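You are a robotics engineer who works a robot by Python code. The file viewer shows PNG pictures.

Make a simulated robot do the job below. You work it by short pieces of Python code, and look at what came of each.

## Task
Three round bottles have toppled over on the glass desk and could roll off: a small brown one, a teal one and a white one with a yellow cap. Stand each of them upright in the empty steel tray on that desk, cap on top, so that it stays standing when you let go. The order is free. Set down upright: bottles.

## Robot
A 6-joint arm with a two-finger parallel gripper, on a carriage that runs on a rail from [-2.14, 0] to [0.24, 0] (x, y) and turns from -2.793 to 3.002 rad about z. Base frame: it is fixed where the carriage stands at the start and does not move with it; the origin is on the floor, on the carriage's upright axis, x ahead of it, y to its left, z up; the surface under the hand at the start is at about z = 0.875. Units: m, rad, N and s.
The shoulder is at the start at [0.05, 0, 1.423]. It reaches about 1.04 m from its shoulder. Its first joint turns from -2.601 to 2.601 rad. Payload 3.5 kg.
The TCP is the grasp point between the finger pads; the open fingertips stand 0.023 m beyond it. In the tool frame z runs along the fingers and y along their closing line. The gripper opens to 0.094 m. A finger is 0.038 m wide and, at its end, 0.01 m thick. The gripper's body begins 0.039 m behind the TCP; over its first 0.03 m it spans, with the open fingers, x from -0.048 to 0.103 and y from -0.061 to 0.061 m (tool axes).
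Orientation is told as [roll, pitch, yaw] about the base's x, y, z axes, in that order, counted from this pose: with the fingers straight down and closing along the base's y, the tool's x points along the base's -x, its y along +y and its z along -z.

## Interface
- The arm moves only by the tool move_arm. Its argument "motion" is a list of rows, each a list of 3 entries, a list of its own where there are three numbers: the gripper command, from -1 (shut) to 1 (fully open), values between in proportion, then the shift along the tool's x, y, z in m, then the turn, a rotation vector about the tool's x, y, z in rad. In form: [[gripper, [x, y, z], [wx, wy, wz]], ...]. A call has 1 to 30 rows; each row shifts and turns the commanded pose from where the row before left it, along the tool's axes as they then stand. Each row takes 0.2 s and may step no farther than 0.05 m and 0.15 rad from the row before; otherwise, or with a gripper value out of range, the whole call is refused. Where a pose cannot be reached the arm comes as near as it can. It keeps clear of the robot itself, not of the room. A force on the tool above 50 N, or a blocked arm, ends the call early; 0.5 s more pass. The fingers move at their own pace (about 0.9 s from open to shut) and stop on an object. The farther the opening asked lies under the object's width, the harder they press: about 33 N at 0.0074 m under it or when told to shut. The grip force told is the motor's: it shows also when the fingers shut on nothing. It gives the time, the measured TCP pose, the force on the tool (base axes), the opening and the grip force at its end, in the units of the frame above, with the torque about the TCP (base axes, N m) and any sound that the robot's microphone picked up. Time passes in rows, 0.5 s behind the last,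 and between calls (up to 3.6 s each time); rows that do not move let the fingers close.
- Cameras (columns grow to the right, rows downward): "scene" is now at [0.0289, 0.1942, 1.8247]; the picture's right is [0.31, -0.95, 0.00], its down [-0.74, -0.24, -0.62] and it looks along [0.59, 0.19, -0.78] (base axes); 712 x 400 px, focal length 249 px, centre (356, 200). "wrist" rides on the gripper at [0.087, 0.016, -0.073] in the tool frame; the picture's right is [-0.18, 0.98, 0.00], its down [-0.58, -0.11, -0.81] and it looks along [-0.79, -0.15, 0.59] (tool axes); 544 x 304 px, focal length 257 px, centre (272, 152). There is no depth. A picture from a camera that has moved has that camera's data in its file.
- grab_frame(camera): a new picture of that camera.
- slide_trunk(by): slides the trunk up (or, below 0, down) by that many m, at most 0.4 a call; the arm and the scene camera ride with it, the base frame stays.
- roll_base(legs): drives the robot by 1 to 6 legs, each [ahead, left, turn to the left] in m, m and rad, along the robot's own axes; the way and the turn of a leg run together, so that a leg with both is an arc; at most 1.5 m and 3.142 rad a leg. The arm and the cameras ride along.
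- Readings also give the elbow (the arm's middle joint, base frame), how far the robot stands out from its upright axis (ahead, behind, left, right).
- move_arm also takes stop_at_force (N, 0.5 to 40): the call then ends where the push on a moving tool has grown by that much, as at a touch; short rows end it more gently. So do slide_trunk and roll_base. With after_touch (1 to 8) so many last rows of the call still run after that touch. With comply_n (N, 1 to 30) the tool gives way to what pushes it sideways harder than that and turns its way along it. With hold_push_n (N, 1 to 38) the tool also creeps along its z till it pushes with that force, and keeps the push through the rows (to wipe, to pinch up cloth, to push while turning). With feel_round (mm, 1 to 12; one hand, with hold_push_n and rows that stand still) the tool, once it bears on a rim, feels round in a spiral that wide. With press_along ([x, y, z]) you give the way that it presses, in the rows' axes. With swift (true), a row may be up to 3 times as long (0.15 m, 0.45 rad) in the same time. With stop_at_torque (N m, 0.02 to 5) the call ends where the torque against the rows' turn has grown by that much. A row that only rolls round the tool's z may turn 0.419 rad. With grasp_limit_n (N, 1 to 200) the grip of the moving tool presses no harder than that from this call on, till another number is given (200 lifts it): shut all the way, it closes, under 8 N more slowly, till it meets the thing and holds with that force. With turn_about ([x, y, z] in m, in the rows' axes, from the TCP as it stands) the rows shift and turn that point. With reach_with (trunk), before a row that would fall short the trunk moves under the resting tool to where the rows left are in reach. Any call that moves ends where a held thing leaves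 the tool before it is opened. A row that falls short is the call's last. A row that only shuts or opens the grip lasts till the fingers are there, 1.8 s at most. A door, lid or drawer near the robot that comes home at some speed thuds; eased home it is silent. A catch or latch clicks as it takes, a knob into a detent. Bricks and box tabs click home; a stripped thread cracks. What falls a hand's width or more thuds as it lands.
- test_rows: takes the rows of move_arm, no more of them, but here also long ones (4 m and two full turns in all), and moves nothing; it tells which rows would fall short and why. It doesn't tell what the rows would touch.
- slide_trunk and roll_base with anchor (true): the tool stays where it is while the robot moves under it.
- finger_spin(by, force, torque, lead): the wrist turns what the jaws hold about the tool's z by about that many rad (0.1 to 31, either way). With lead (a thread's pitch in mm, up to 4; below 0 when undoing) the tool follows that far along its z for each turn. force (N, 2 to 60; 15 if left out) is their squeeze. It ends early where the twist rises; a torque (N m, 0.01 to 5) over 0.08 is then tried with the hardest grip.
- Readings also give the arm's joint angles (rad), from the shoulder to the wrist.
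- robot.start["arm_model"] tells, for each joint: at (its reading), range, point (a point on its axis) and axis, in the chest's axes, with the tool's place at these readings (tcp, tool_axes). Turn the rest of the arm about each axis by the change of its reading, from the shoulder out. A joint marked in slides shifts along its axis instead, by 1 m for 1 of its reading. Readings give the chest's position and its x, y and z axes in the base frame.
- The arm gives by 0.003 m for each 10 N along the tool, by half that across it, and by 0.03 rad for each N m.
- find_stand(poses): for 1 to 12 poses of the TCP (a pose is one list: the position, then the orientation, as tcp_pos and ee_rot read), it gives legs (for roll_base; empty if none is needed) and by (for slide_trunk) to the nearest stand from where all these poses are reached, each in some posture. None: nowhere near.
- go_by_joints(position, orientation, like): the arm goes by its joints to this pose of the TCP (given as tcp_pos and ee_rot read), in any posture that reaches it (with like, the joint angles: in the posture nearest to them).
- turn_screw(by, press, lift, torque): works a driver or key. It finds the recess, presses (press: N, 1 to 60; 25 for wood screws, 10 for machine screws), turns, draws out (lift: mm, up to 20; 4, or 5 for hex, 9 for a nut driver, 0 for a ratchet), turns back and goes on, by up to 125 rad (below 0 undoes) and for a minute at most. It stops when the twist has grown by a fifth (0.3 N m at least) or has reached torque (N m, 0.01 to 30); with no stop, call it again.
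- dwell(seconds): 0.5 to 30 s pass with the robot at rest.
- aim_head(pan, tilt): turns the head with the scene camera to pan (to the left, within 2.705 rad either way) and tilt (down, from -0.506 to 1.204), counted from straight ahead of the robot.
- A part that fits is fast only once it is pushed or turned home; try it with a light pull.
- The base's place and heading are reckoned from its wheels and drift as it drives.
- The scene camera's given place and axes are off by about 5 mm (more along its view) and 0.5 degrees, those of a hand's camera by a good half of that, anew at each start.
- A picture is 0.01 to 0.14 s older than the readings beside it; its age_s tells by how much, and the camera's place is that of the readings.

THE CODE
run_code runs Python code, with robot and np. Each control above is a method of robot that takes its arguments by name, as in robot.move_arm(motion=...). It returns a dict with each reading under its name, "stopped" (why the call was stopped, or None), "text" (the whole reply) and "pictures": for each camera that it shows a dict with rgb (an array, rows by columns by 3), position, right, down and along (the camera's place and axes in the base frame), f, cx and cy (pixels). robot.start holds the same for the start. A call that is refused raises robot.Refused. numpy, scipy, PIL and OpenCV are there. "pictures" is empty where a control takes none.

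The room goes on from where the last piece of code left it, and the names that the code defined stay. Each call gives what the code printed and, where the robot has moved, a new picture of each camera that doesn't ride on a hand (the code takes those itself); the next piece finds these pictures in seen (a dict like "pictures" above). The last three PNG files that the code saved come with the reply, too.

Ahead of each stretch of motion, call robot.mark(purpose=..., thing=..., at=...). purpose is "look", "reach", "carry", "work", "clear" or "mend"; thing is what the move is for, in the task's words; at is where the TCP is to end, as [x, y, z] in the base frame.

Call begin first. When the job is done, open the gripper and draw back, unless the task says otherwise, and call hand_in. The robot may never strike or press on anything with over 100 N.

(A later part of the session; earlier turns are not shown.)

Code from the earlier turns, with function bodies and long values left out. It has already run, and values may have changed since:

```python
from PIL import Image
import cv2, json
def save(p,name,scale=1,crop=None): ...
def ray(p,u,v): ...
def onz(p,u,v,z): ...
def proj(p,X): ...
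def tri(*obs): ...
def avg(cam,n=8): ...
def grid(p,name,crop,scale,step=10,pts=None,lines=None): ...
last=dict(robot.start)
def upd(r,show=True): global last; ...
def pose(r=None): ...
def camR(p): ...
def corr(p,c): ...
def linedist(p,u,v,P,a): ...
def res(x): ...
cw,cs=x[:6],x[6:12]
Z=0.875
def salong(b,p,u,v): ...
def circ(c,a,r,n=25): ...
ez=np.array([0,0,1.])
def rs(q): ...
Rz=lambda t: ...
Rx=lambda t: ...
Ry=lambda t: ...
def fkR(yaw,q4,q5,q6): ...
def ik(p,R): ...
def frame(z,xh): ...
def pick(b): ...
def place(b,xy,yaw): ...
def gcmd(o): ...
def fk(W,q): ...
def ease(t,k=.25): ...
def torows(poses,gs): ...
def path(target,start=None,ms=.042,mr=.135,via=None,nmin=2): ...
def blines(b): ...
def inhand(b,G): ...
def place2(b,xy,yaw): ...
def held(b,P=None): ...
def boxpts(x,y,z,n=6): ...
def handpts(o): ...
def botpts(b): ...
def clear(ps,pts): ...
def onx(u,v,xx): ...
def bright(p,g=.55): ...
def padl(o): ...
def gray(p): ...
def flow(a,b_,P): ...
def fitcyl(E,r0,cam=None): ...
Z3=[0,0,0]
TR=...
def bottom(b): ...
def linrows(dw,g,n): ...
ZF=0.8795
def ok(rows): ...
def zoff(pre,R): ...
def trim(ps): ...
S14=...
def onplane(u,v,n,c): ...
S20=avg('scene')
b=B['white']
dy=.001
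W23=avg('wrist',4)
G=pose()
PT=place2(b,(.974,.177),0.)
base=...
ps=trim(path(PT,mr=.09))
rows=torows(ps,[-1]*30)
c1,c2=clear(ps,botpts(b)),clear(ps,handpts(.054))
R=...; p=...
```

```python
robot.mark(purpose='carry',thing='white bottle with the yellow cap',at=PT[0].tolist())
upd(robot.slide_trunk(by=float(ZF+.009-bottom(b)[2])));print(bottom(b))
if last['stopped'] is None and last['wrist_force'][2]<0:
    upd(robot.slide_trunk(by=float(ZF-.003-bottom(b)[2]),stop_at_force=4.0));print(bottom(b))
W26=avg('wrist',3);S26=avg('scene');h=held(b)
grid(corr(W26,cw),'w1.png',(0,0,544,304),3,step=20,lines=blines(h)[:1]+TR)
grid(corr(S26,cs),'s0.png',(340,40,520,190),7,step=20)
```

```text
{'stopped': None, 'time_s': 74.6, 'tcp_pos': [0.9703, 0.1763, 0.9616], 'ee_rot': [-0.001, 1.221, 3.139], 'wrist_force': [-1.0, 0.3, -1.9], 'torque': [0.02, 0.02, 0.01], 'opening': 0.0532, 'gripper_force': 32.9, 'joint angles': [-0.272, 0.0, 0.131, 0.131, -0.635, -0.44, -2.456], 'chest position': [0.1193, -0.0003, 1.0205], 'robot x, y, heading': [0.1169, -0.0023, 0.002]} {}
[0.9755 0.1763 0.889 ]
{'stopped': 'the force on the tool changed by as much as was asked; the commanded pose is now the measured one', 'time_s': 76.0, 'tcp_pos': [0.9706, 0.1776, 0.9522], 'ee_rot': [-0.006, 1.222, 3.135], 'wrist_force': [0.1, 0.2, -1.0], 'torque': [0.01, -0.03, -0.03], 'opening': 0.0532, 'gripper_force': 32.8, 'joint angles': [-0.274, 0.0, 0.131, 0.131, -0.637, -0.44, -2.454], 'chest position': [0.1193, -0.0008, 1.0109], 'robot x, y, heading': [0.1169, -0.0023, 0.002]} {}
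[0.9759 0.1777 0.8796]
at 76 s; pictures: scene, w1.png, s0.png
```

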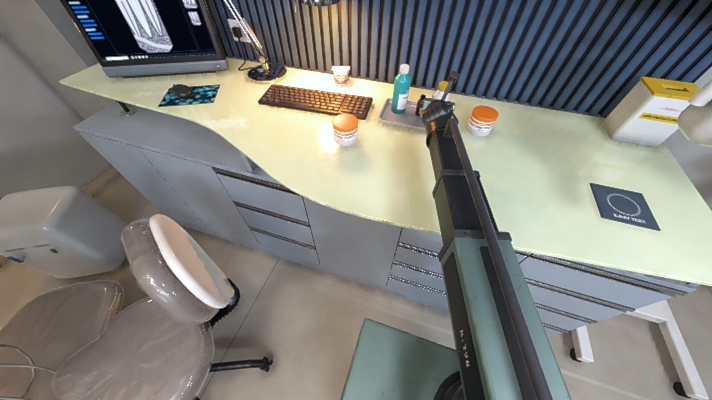

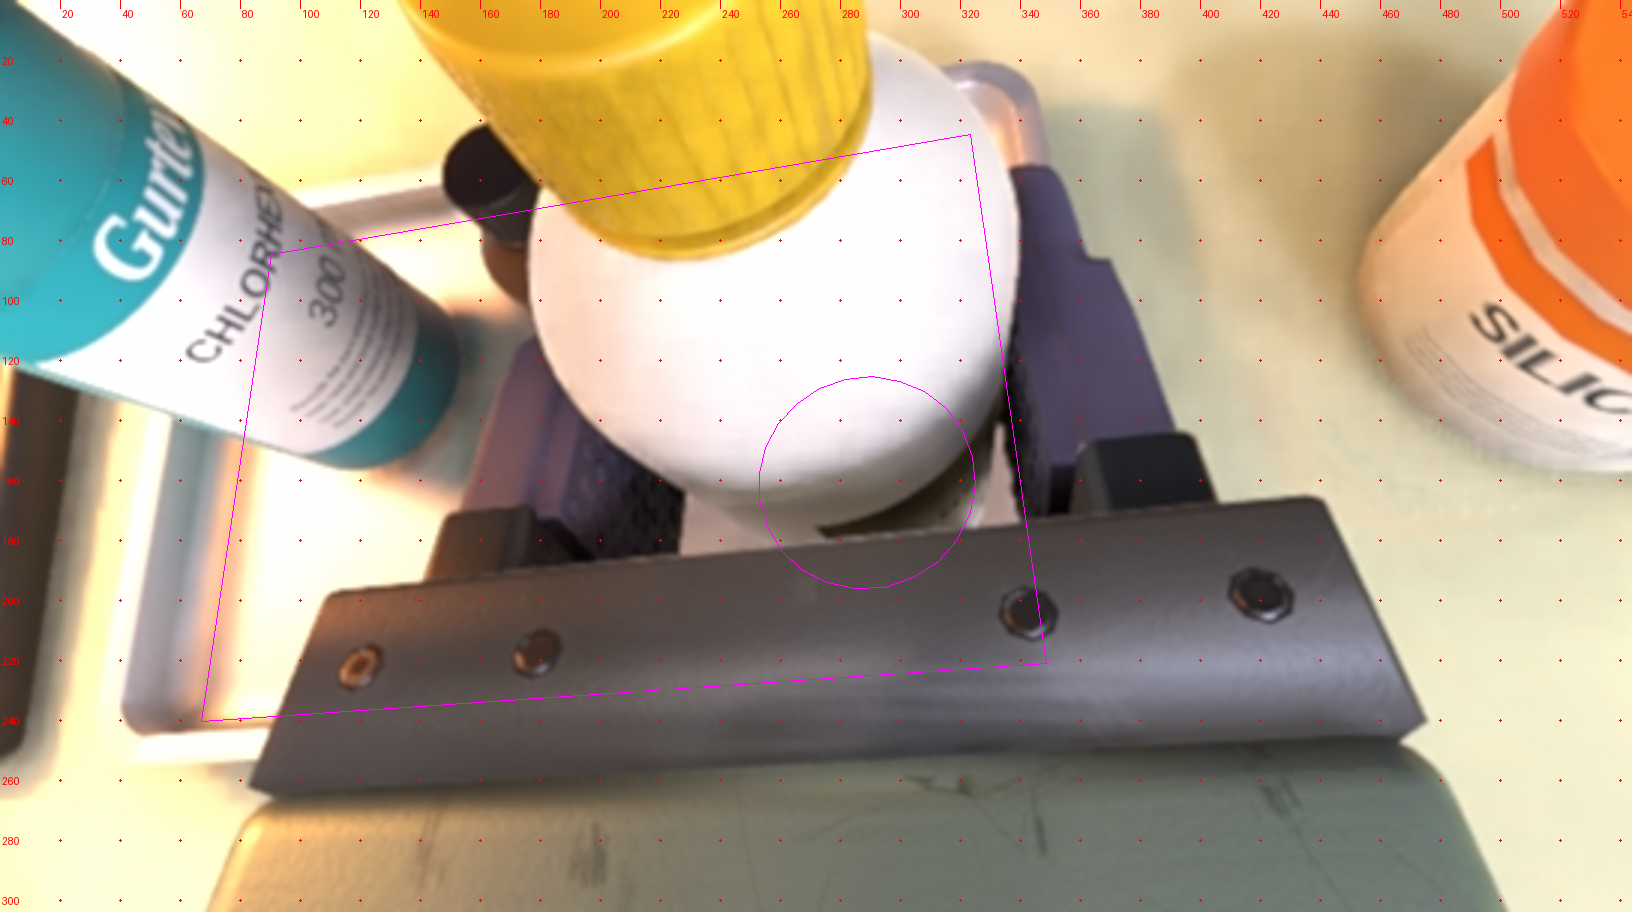

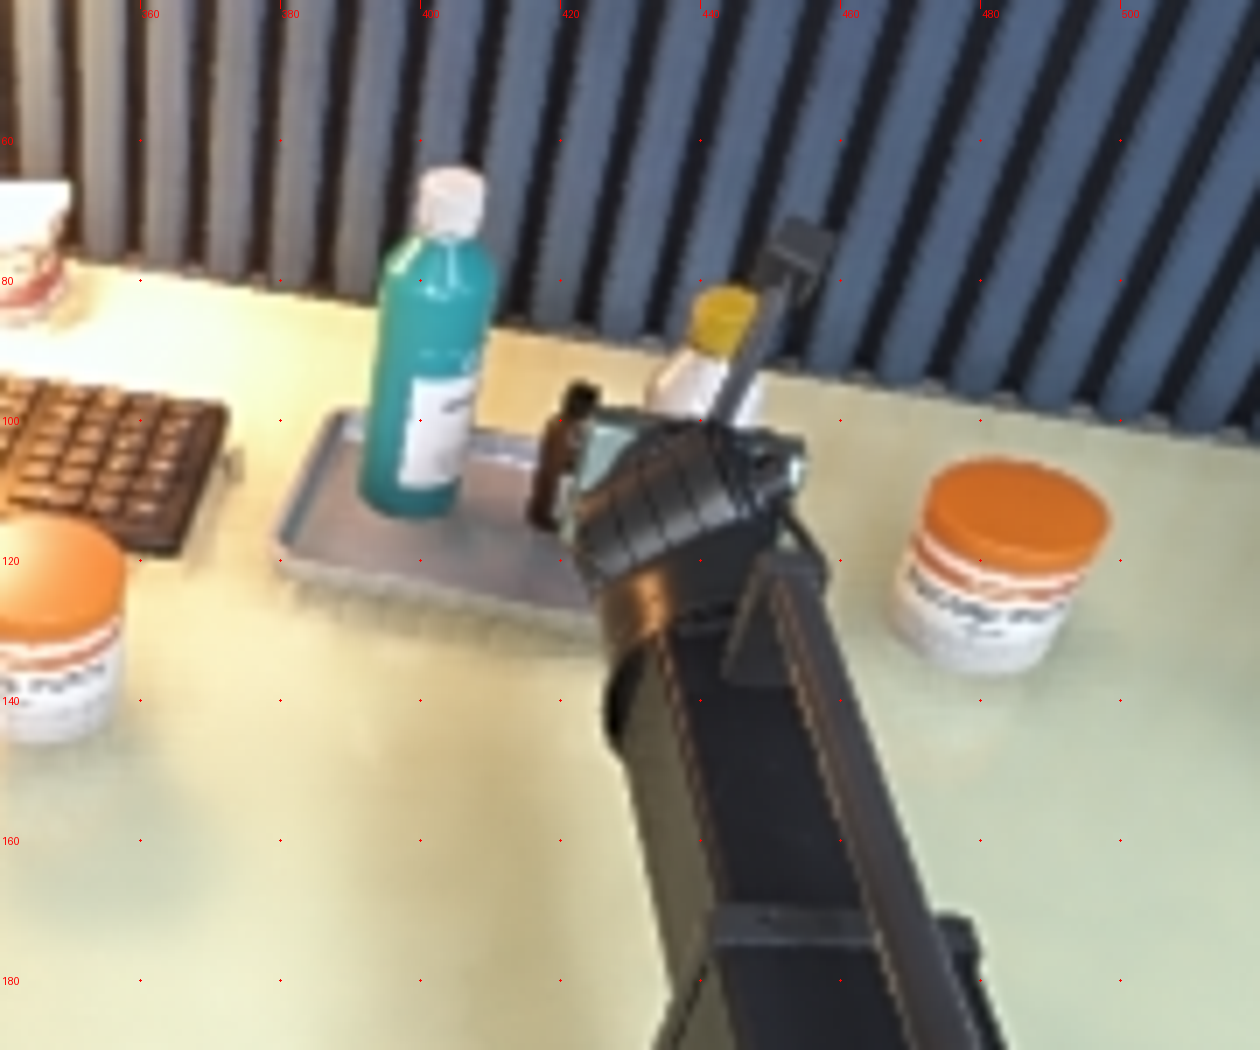

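```python
p,R=pose();print(clear([(p+np.array([-d,0,0]),R) for d in np.linspace(0,.07,8)],handpts(.074)),clear([(p+np.array([-d,0,0]),R) for d in np.linspace(.03,.07,8)],handpts(.094)))
g=gcmd(.074);rows=[[g,Z3,Z3]]+linrows([-.07,0,0],g,5)
for r_ in rows[-2:]: r_[0]=1.0
if ok(rows):
    robot.mark(purpose='clear',thing='white bottle with the yellow cap',at=(p+[-.07,0,.19]).tolist())
    upd(robot.move_arm(motion=rows))
    if last['stopped'] is None and last['opening']>.07 and pose()[0][0]<p[0]-.02:
        upd(robot.slide_trunk(by=0.19))
W27=avg('wrist',3);S27=avg('scene')
save(W27,'w1.png',2.5)
save(S27,'s0.png',7,(320,80,500,220))
```

```text
{'desk': 0.045, 'blue': 0.01, 'orL': 0.173, 'orR': 0.067, 'teal': 0.066, 'brown': 0.012, 'rim': 0.026} {'desk': 0.045, 'blue': 0.01, 'orL': 0.165, 'orR': 0.063, 'teal': 0.069, 'brown': 0.039, 'rim': 0.032}
{'stopped': None, 'time_s': 78.2, 'tcp_pos': [0.9003, 0.1781, 0.9537], 'ee_rot': [-0.004, 1.222, 3.137], 'wrist_force': [-0.1, -0.7, -0.1], 'torque': [-0.02, 0.04, -0.01], 'opening': 0.0938, 'gripper_force': 0.1, 'joint angles': [-0.307, 0.0, 0.098, 0.098, -0.691, -0.461, -2.395], 'chest position': [0.1192, -0.0008, 1.011], 'robot x, y, heading': [0.1169, -0.0023, 0.002]} {"joints allow a turn about the tool's z of": [5.411, -0.524]}
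{'stopped': None, 'time_s': 80.7, 'tcp_pos': [0.9001, 0.1778, 1.143], 'ee_rot': [-0.004, 1.222, 3.137], 'wrist_force': [-0.1, 0.1, -0.2], 'torque': [0.01, 0.0, -0.02], 'opening': 0.0938, 'gripper_force': 0.1, 'joint angles': [-0.307, 0.0, 0.098, 0.098, -0.689, -0.461, -2.396], 'chest position': [0.1177, -0.0007, 1.2014], 'robot x, y, heading': [0.1169, -0.0023, 0.002]} {}
at 81 s; pictures: scene, w1.png, s0.png
```

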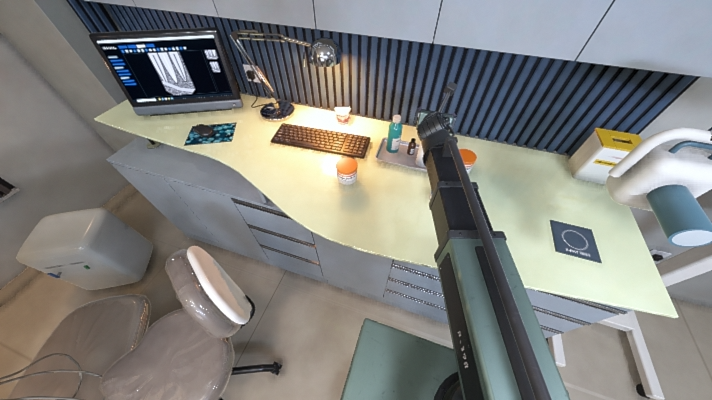

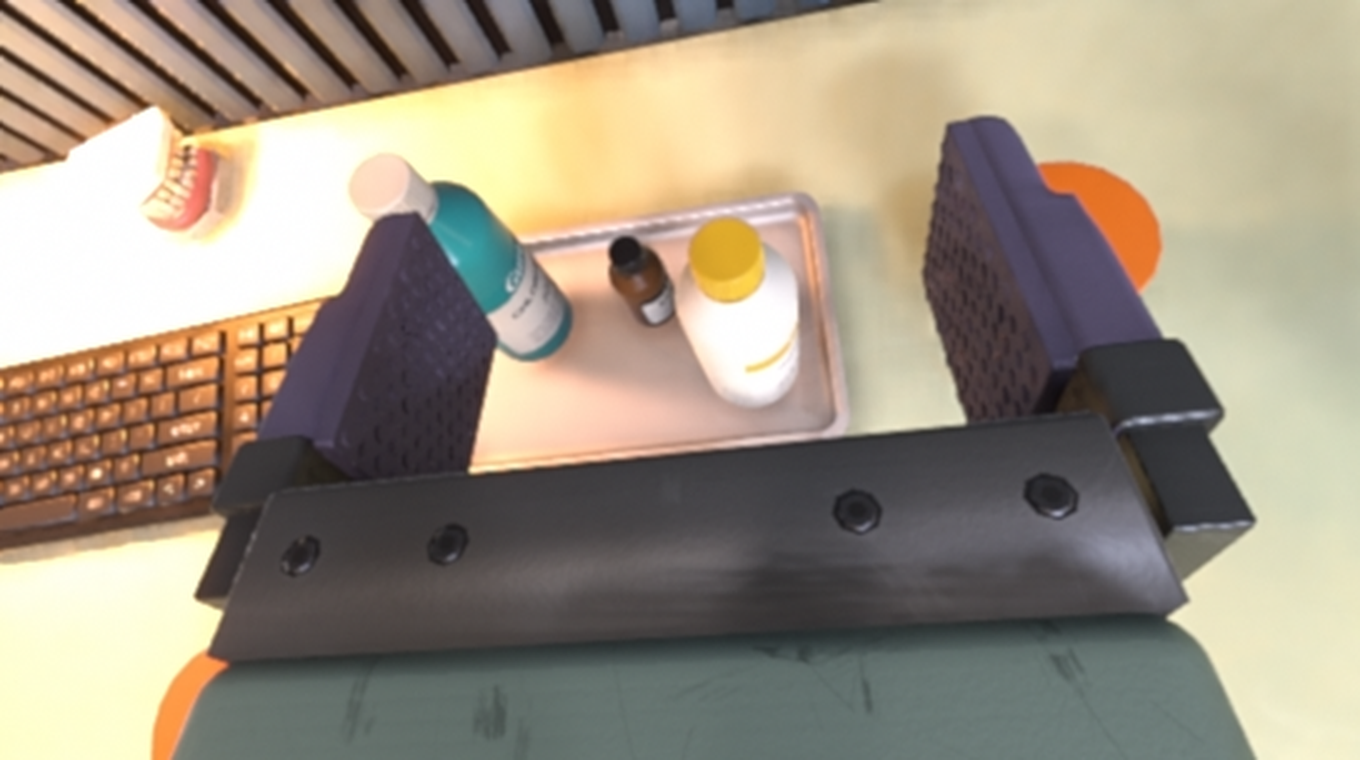

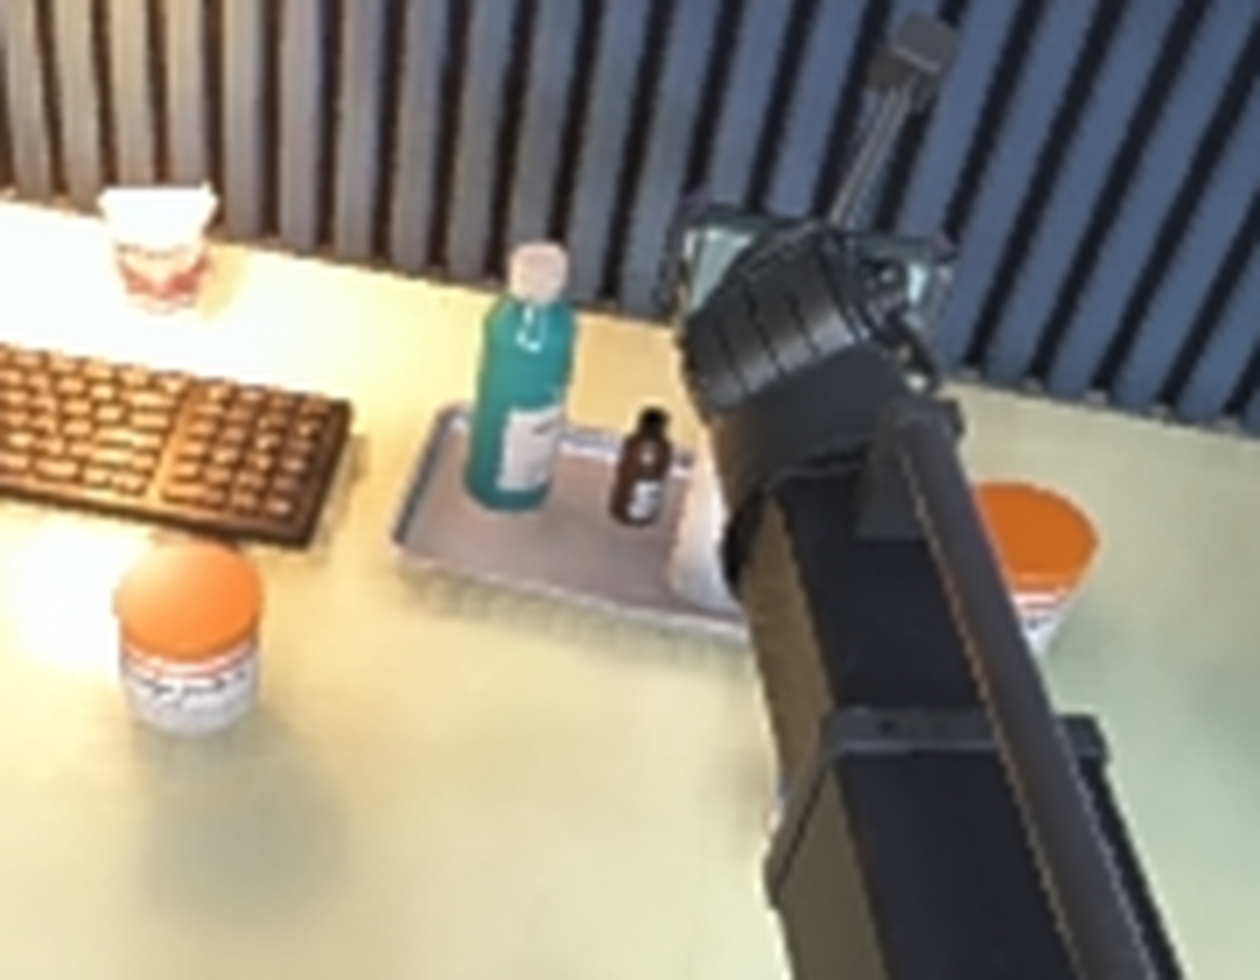

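```python
ims=[]
for q in (S20,S27):
    c=proj(corr(q,cs),np.array([.799,.1,Z+.015]))
    M=np.float32([[14,0,350-14*c[0]],[0,14,350-14*c[1]]])
    ims.append(cv2.warpAffine(np.clip(q['rgb'],0,255).astype(np.uint8),M,(700,700),flags=cv2.INTER_CUBIC))
Image.fromarray(np.hstack(ims)).save('s0.png')
```

```text
at 81 s; pictures: s0.png
```

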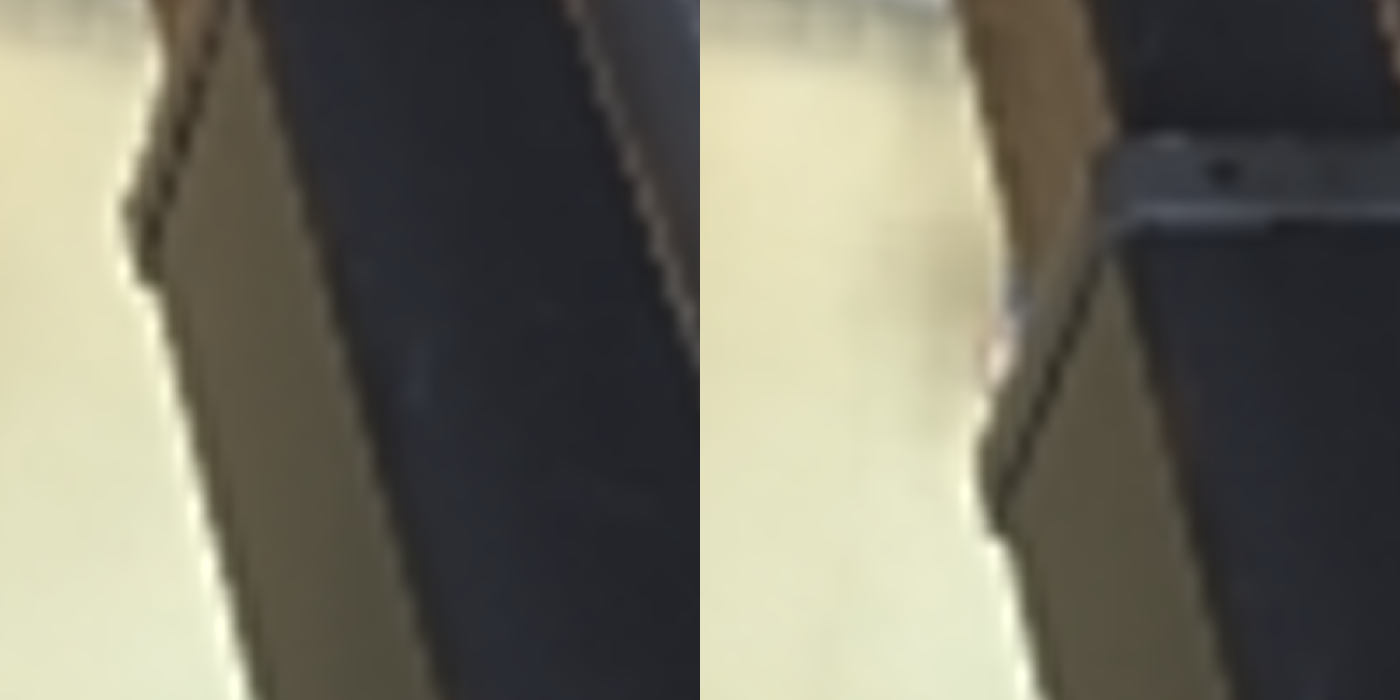

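```python
ims=[]
for q in (S14,S27):
    c=proj(corr(q,cs),np.array([.799,.1,Z+.015]))
    M=np.float32([[14,0,350-14*c[0]],[0,14,350-14*c[1]]])
    ims.append(cv2.warpAffine(np.clip(q['rgb'],0,255).astype(np.uint8),M,(700,700),flags=cv2.INTER_CUBIC))
Image.fromarray(np.hstack(ims)).save('s0.png')
```

```text
at 81 s; pictures: s0.png
```

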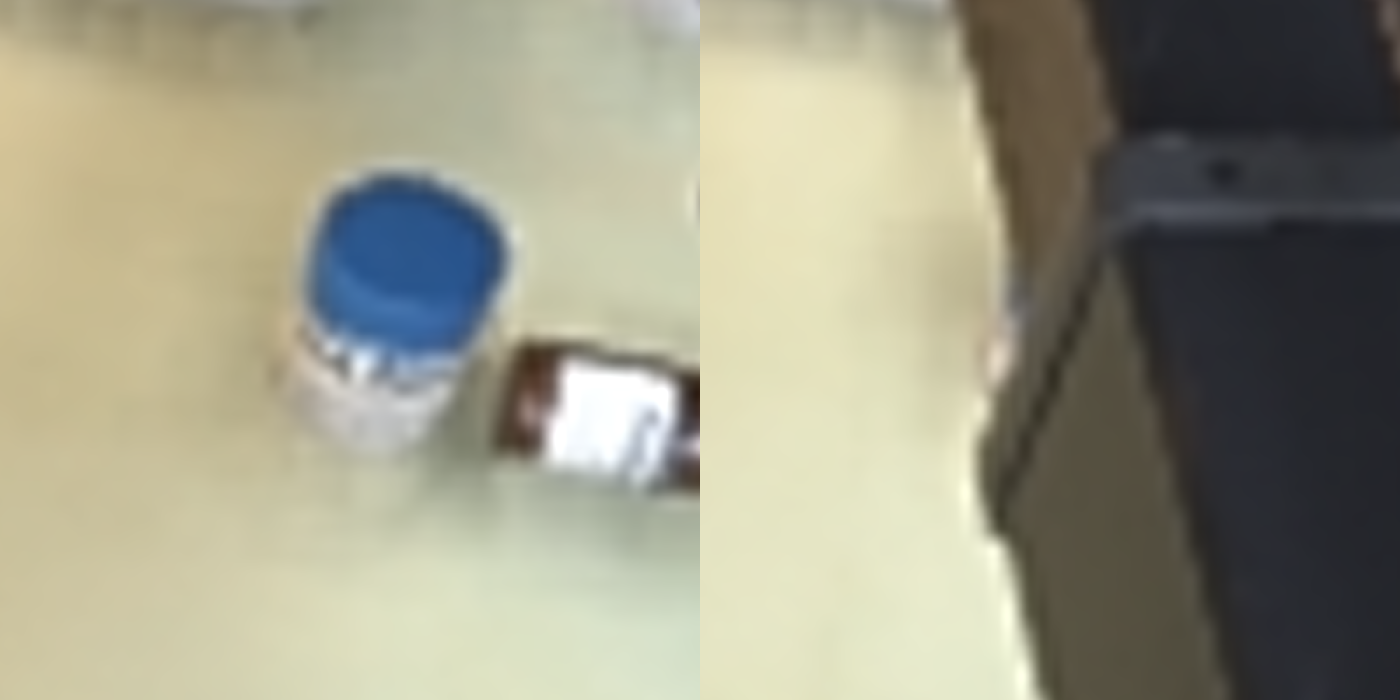

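Request:
hand_in()

```text
Handed in.
```

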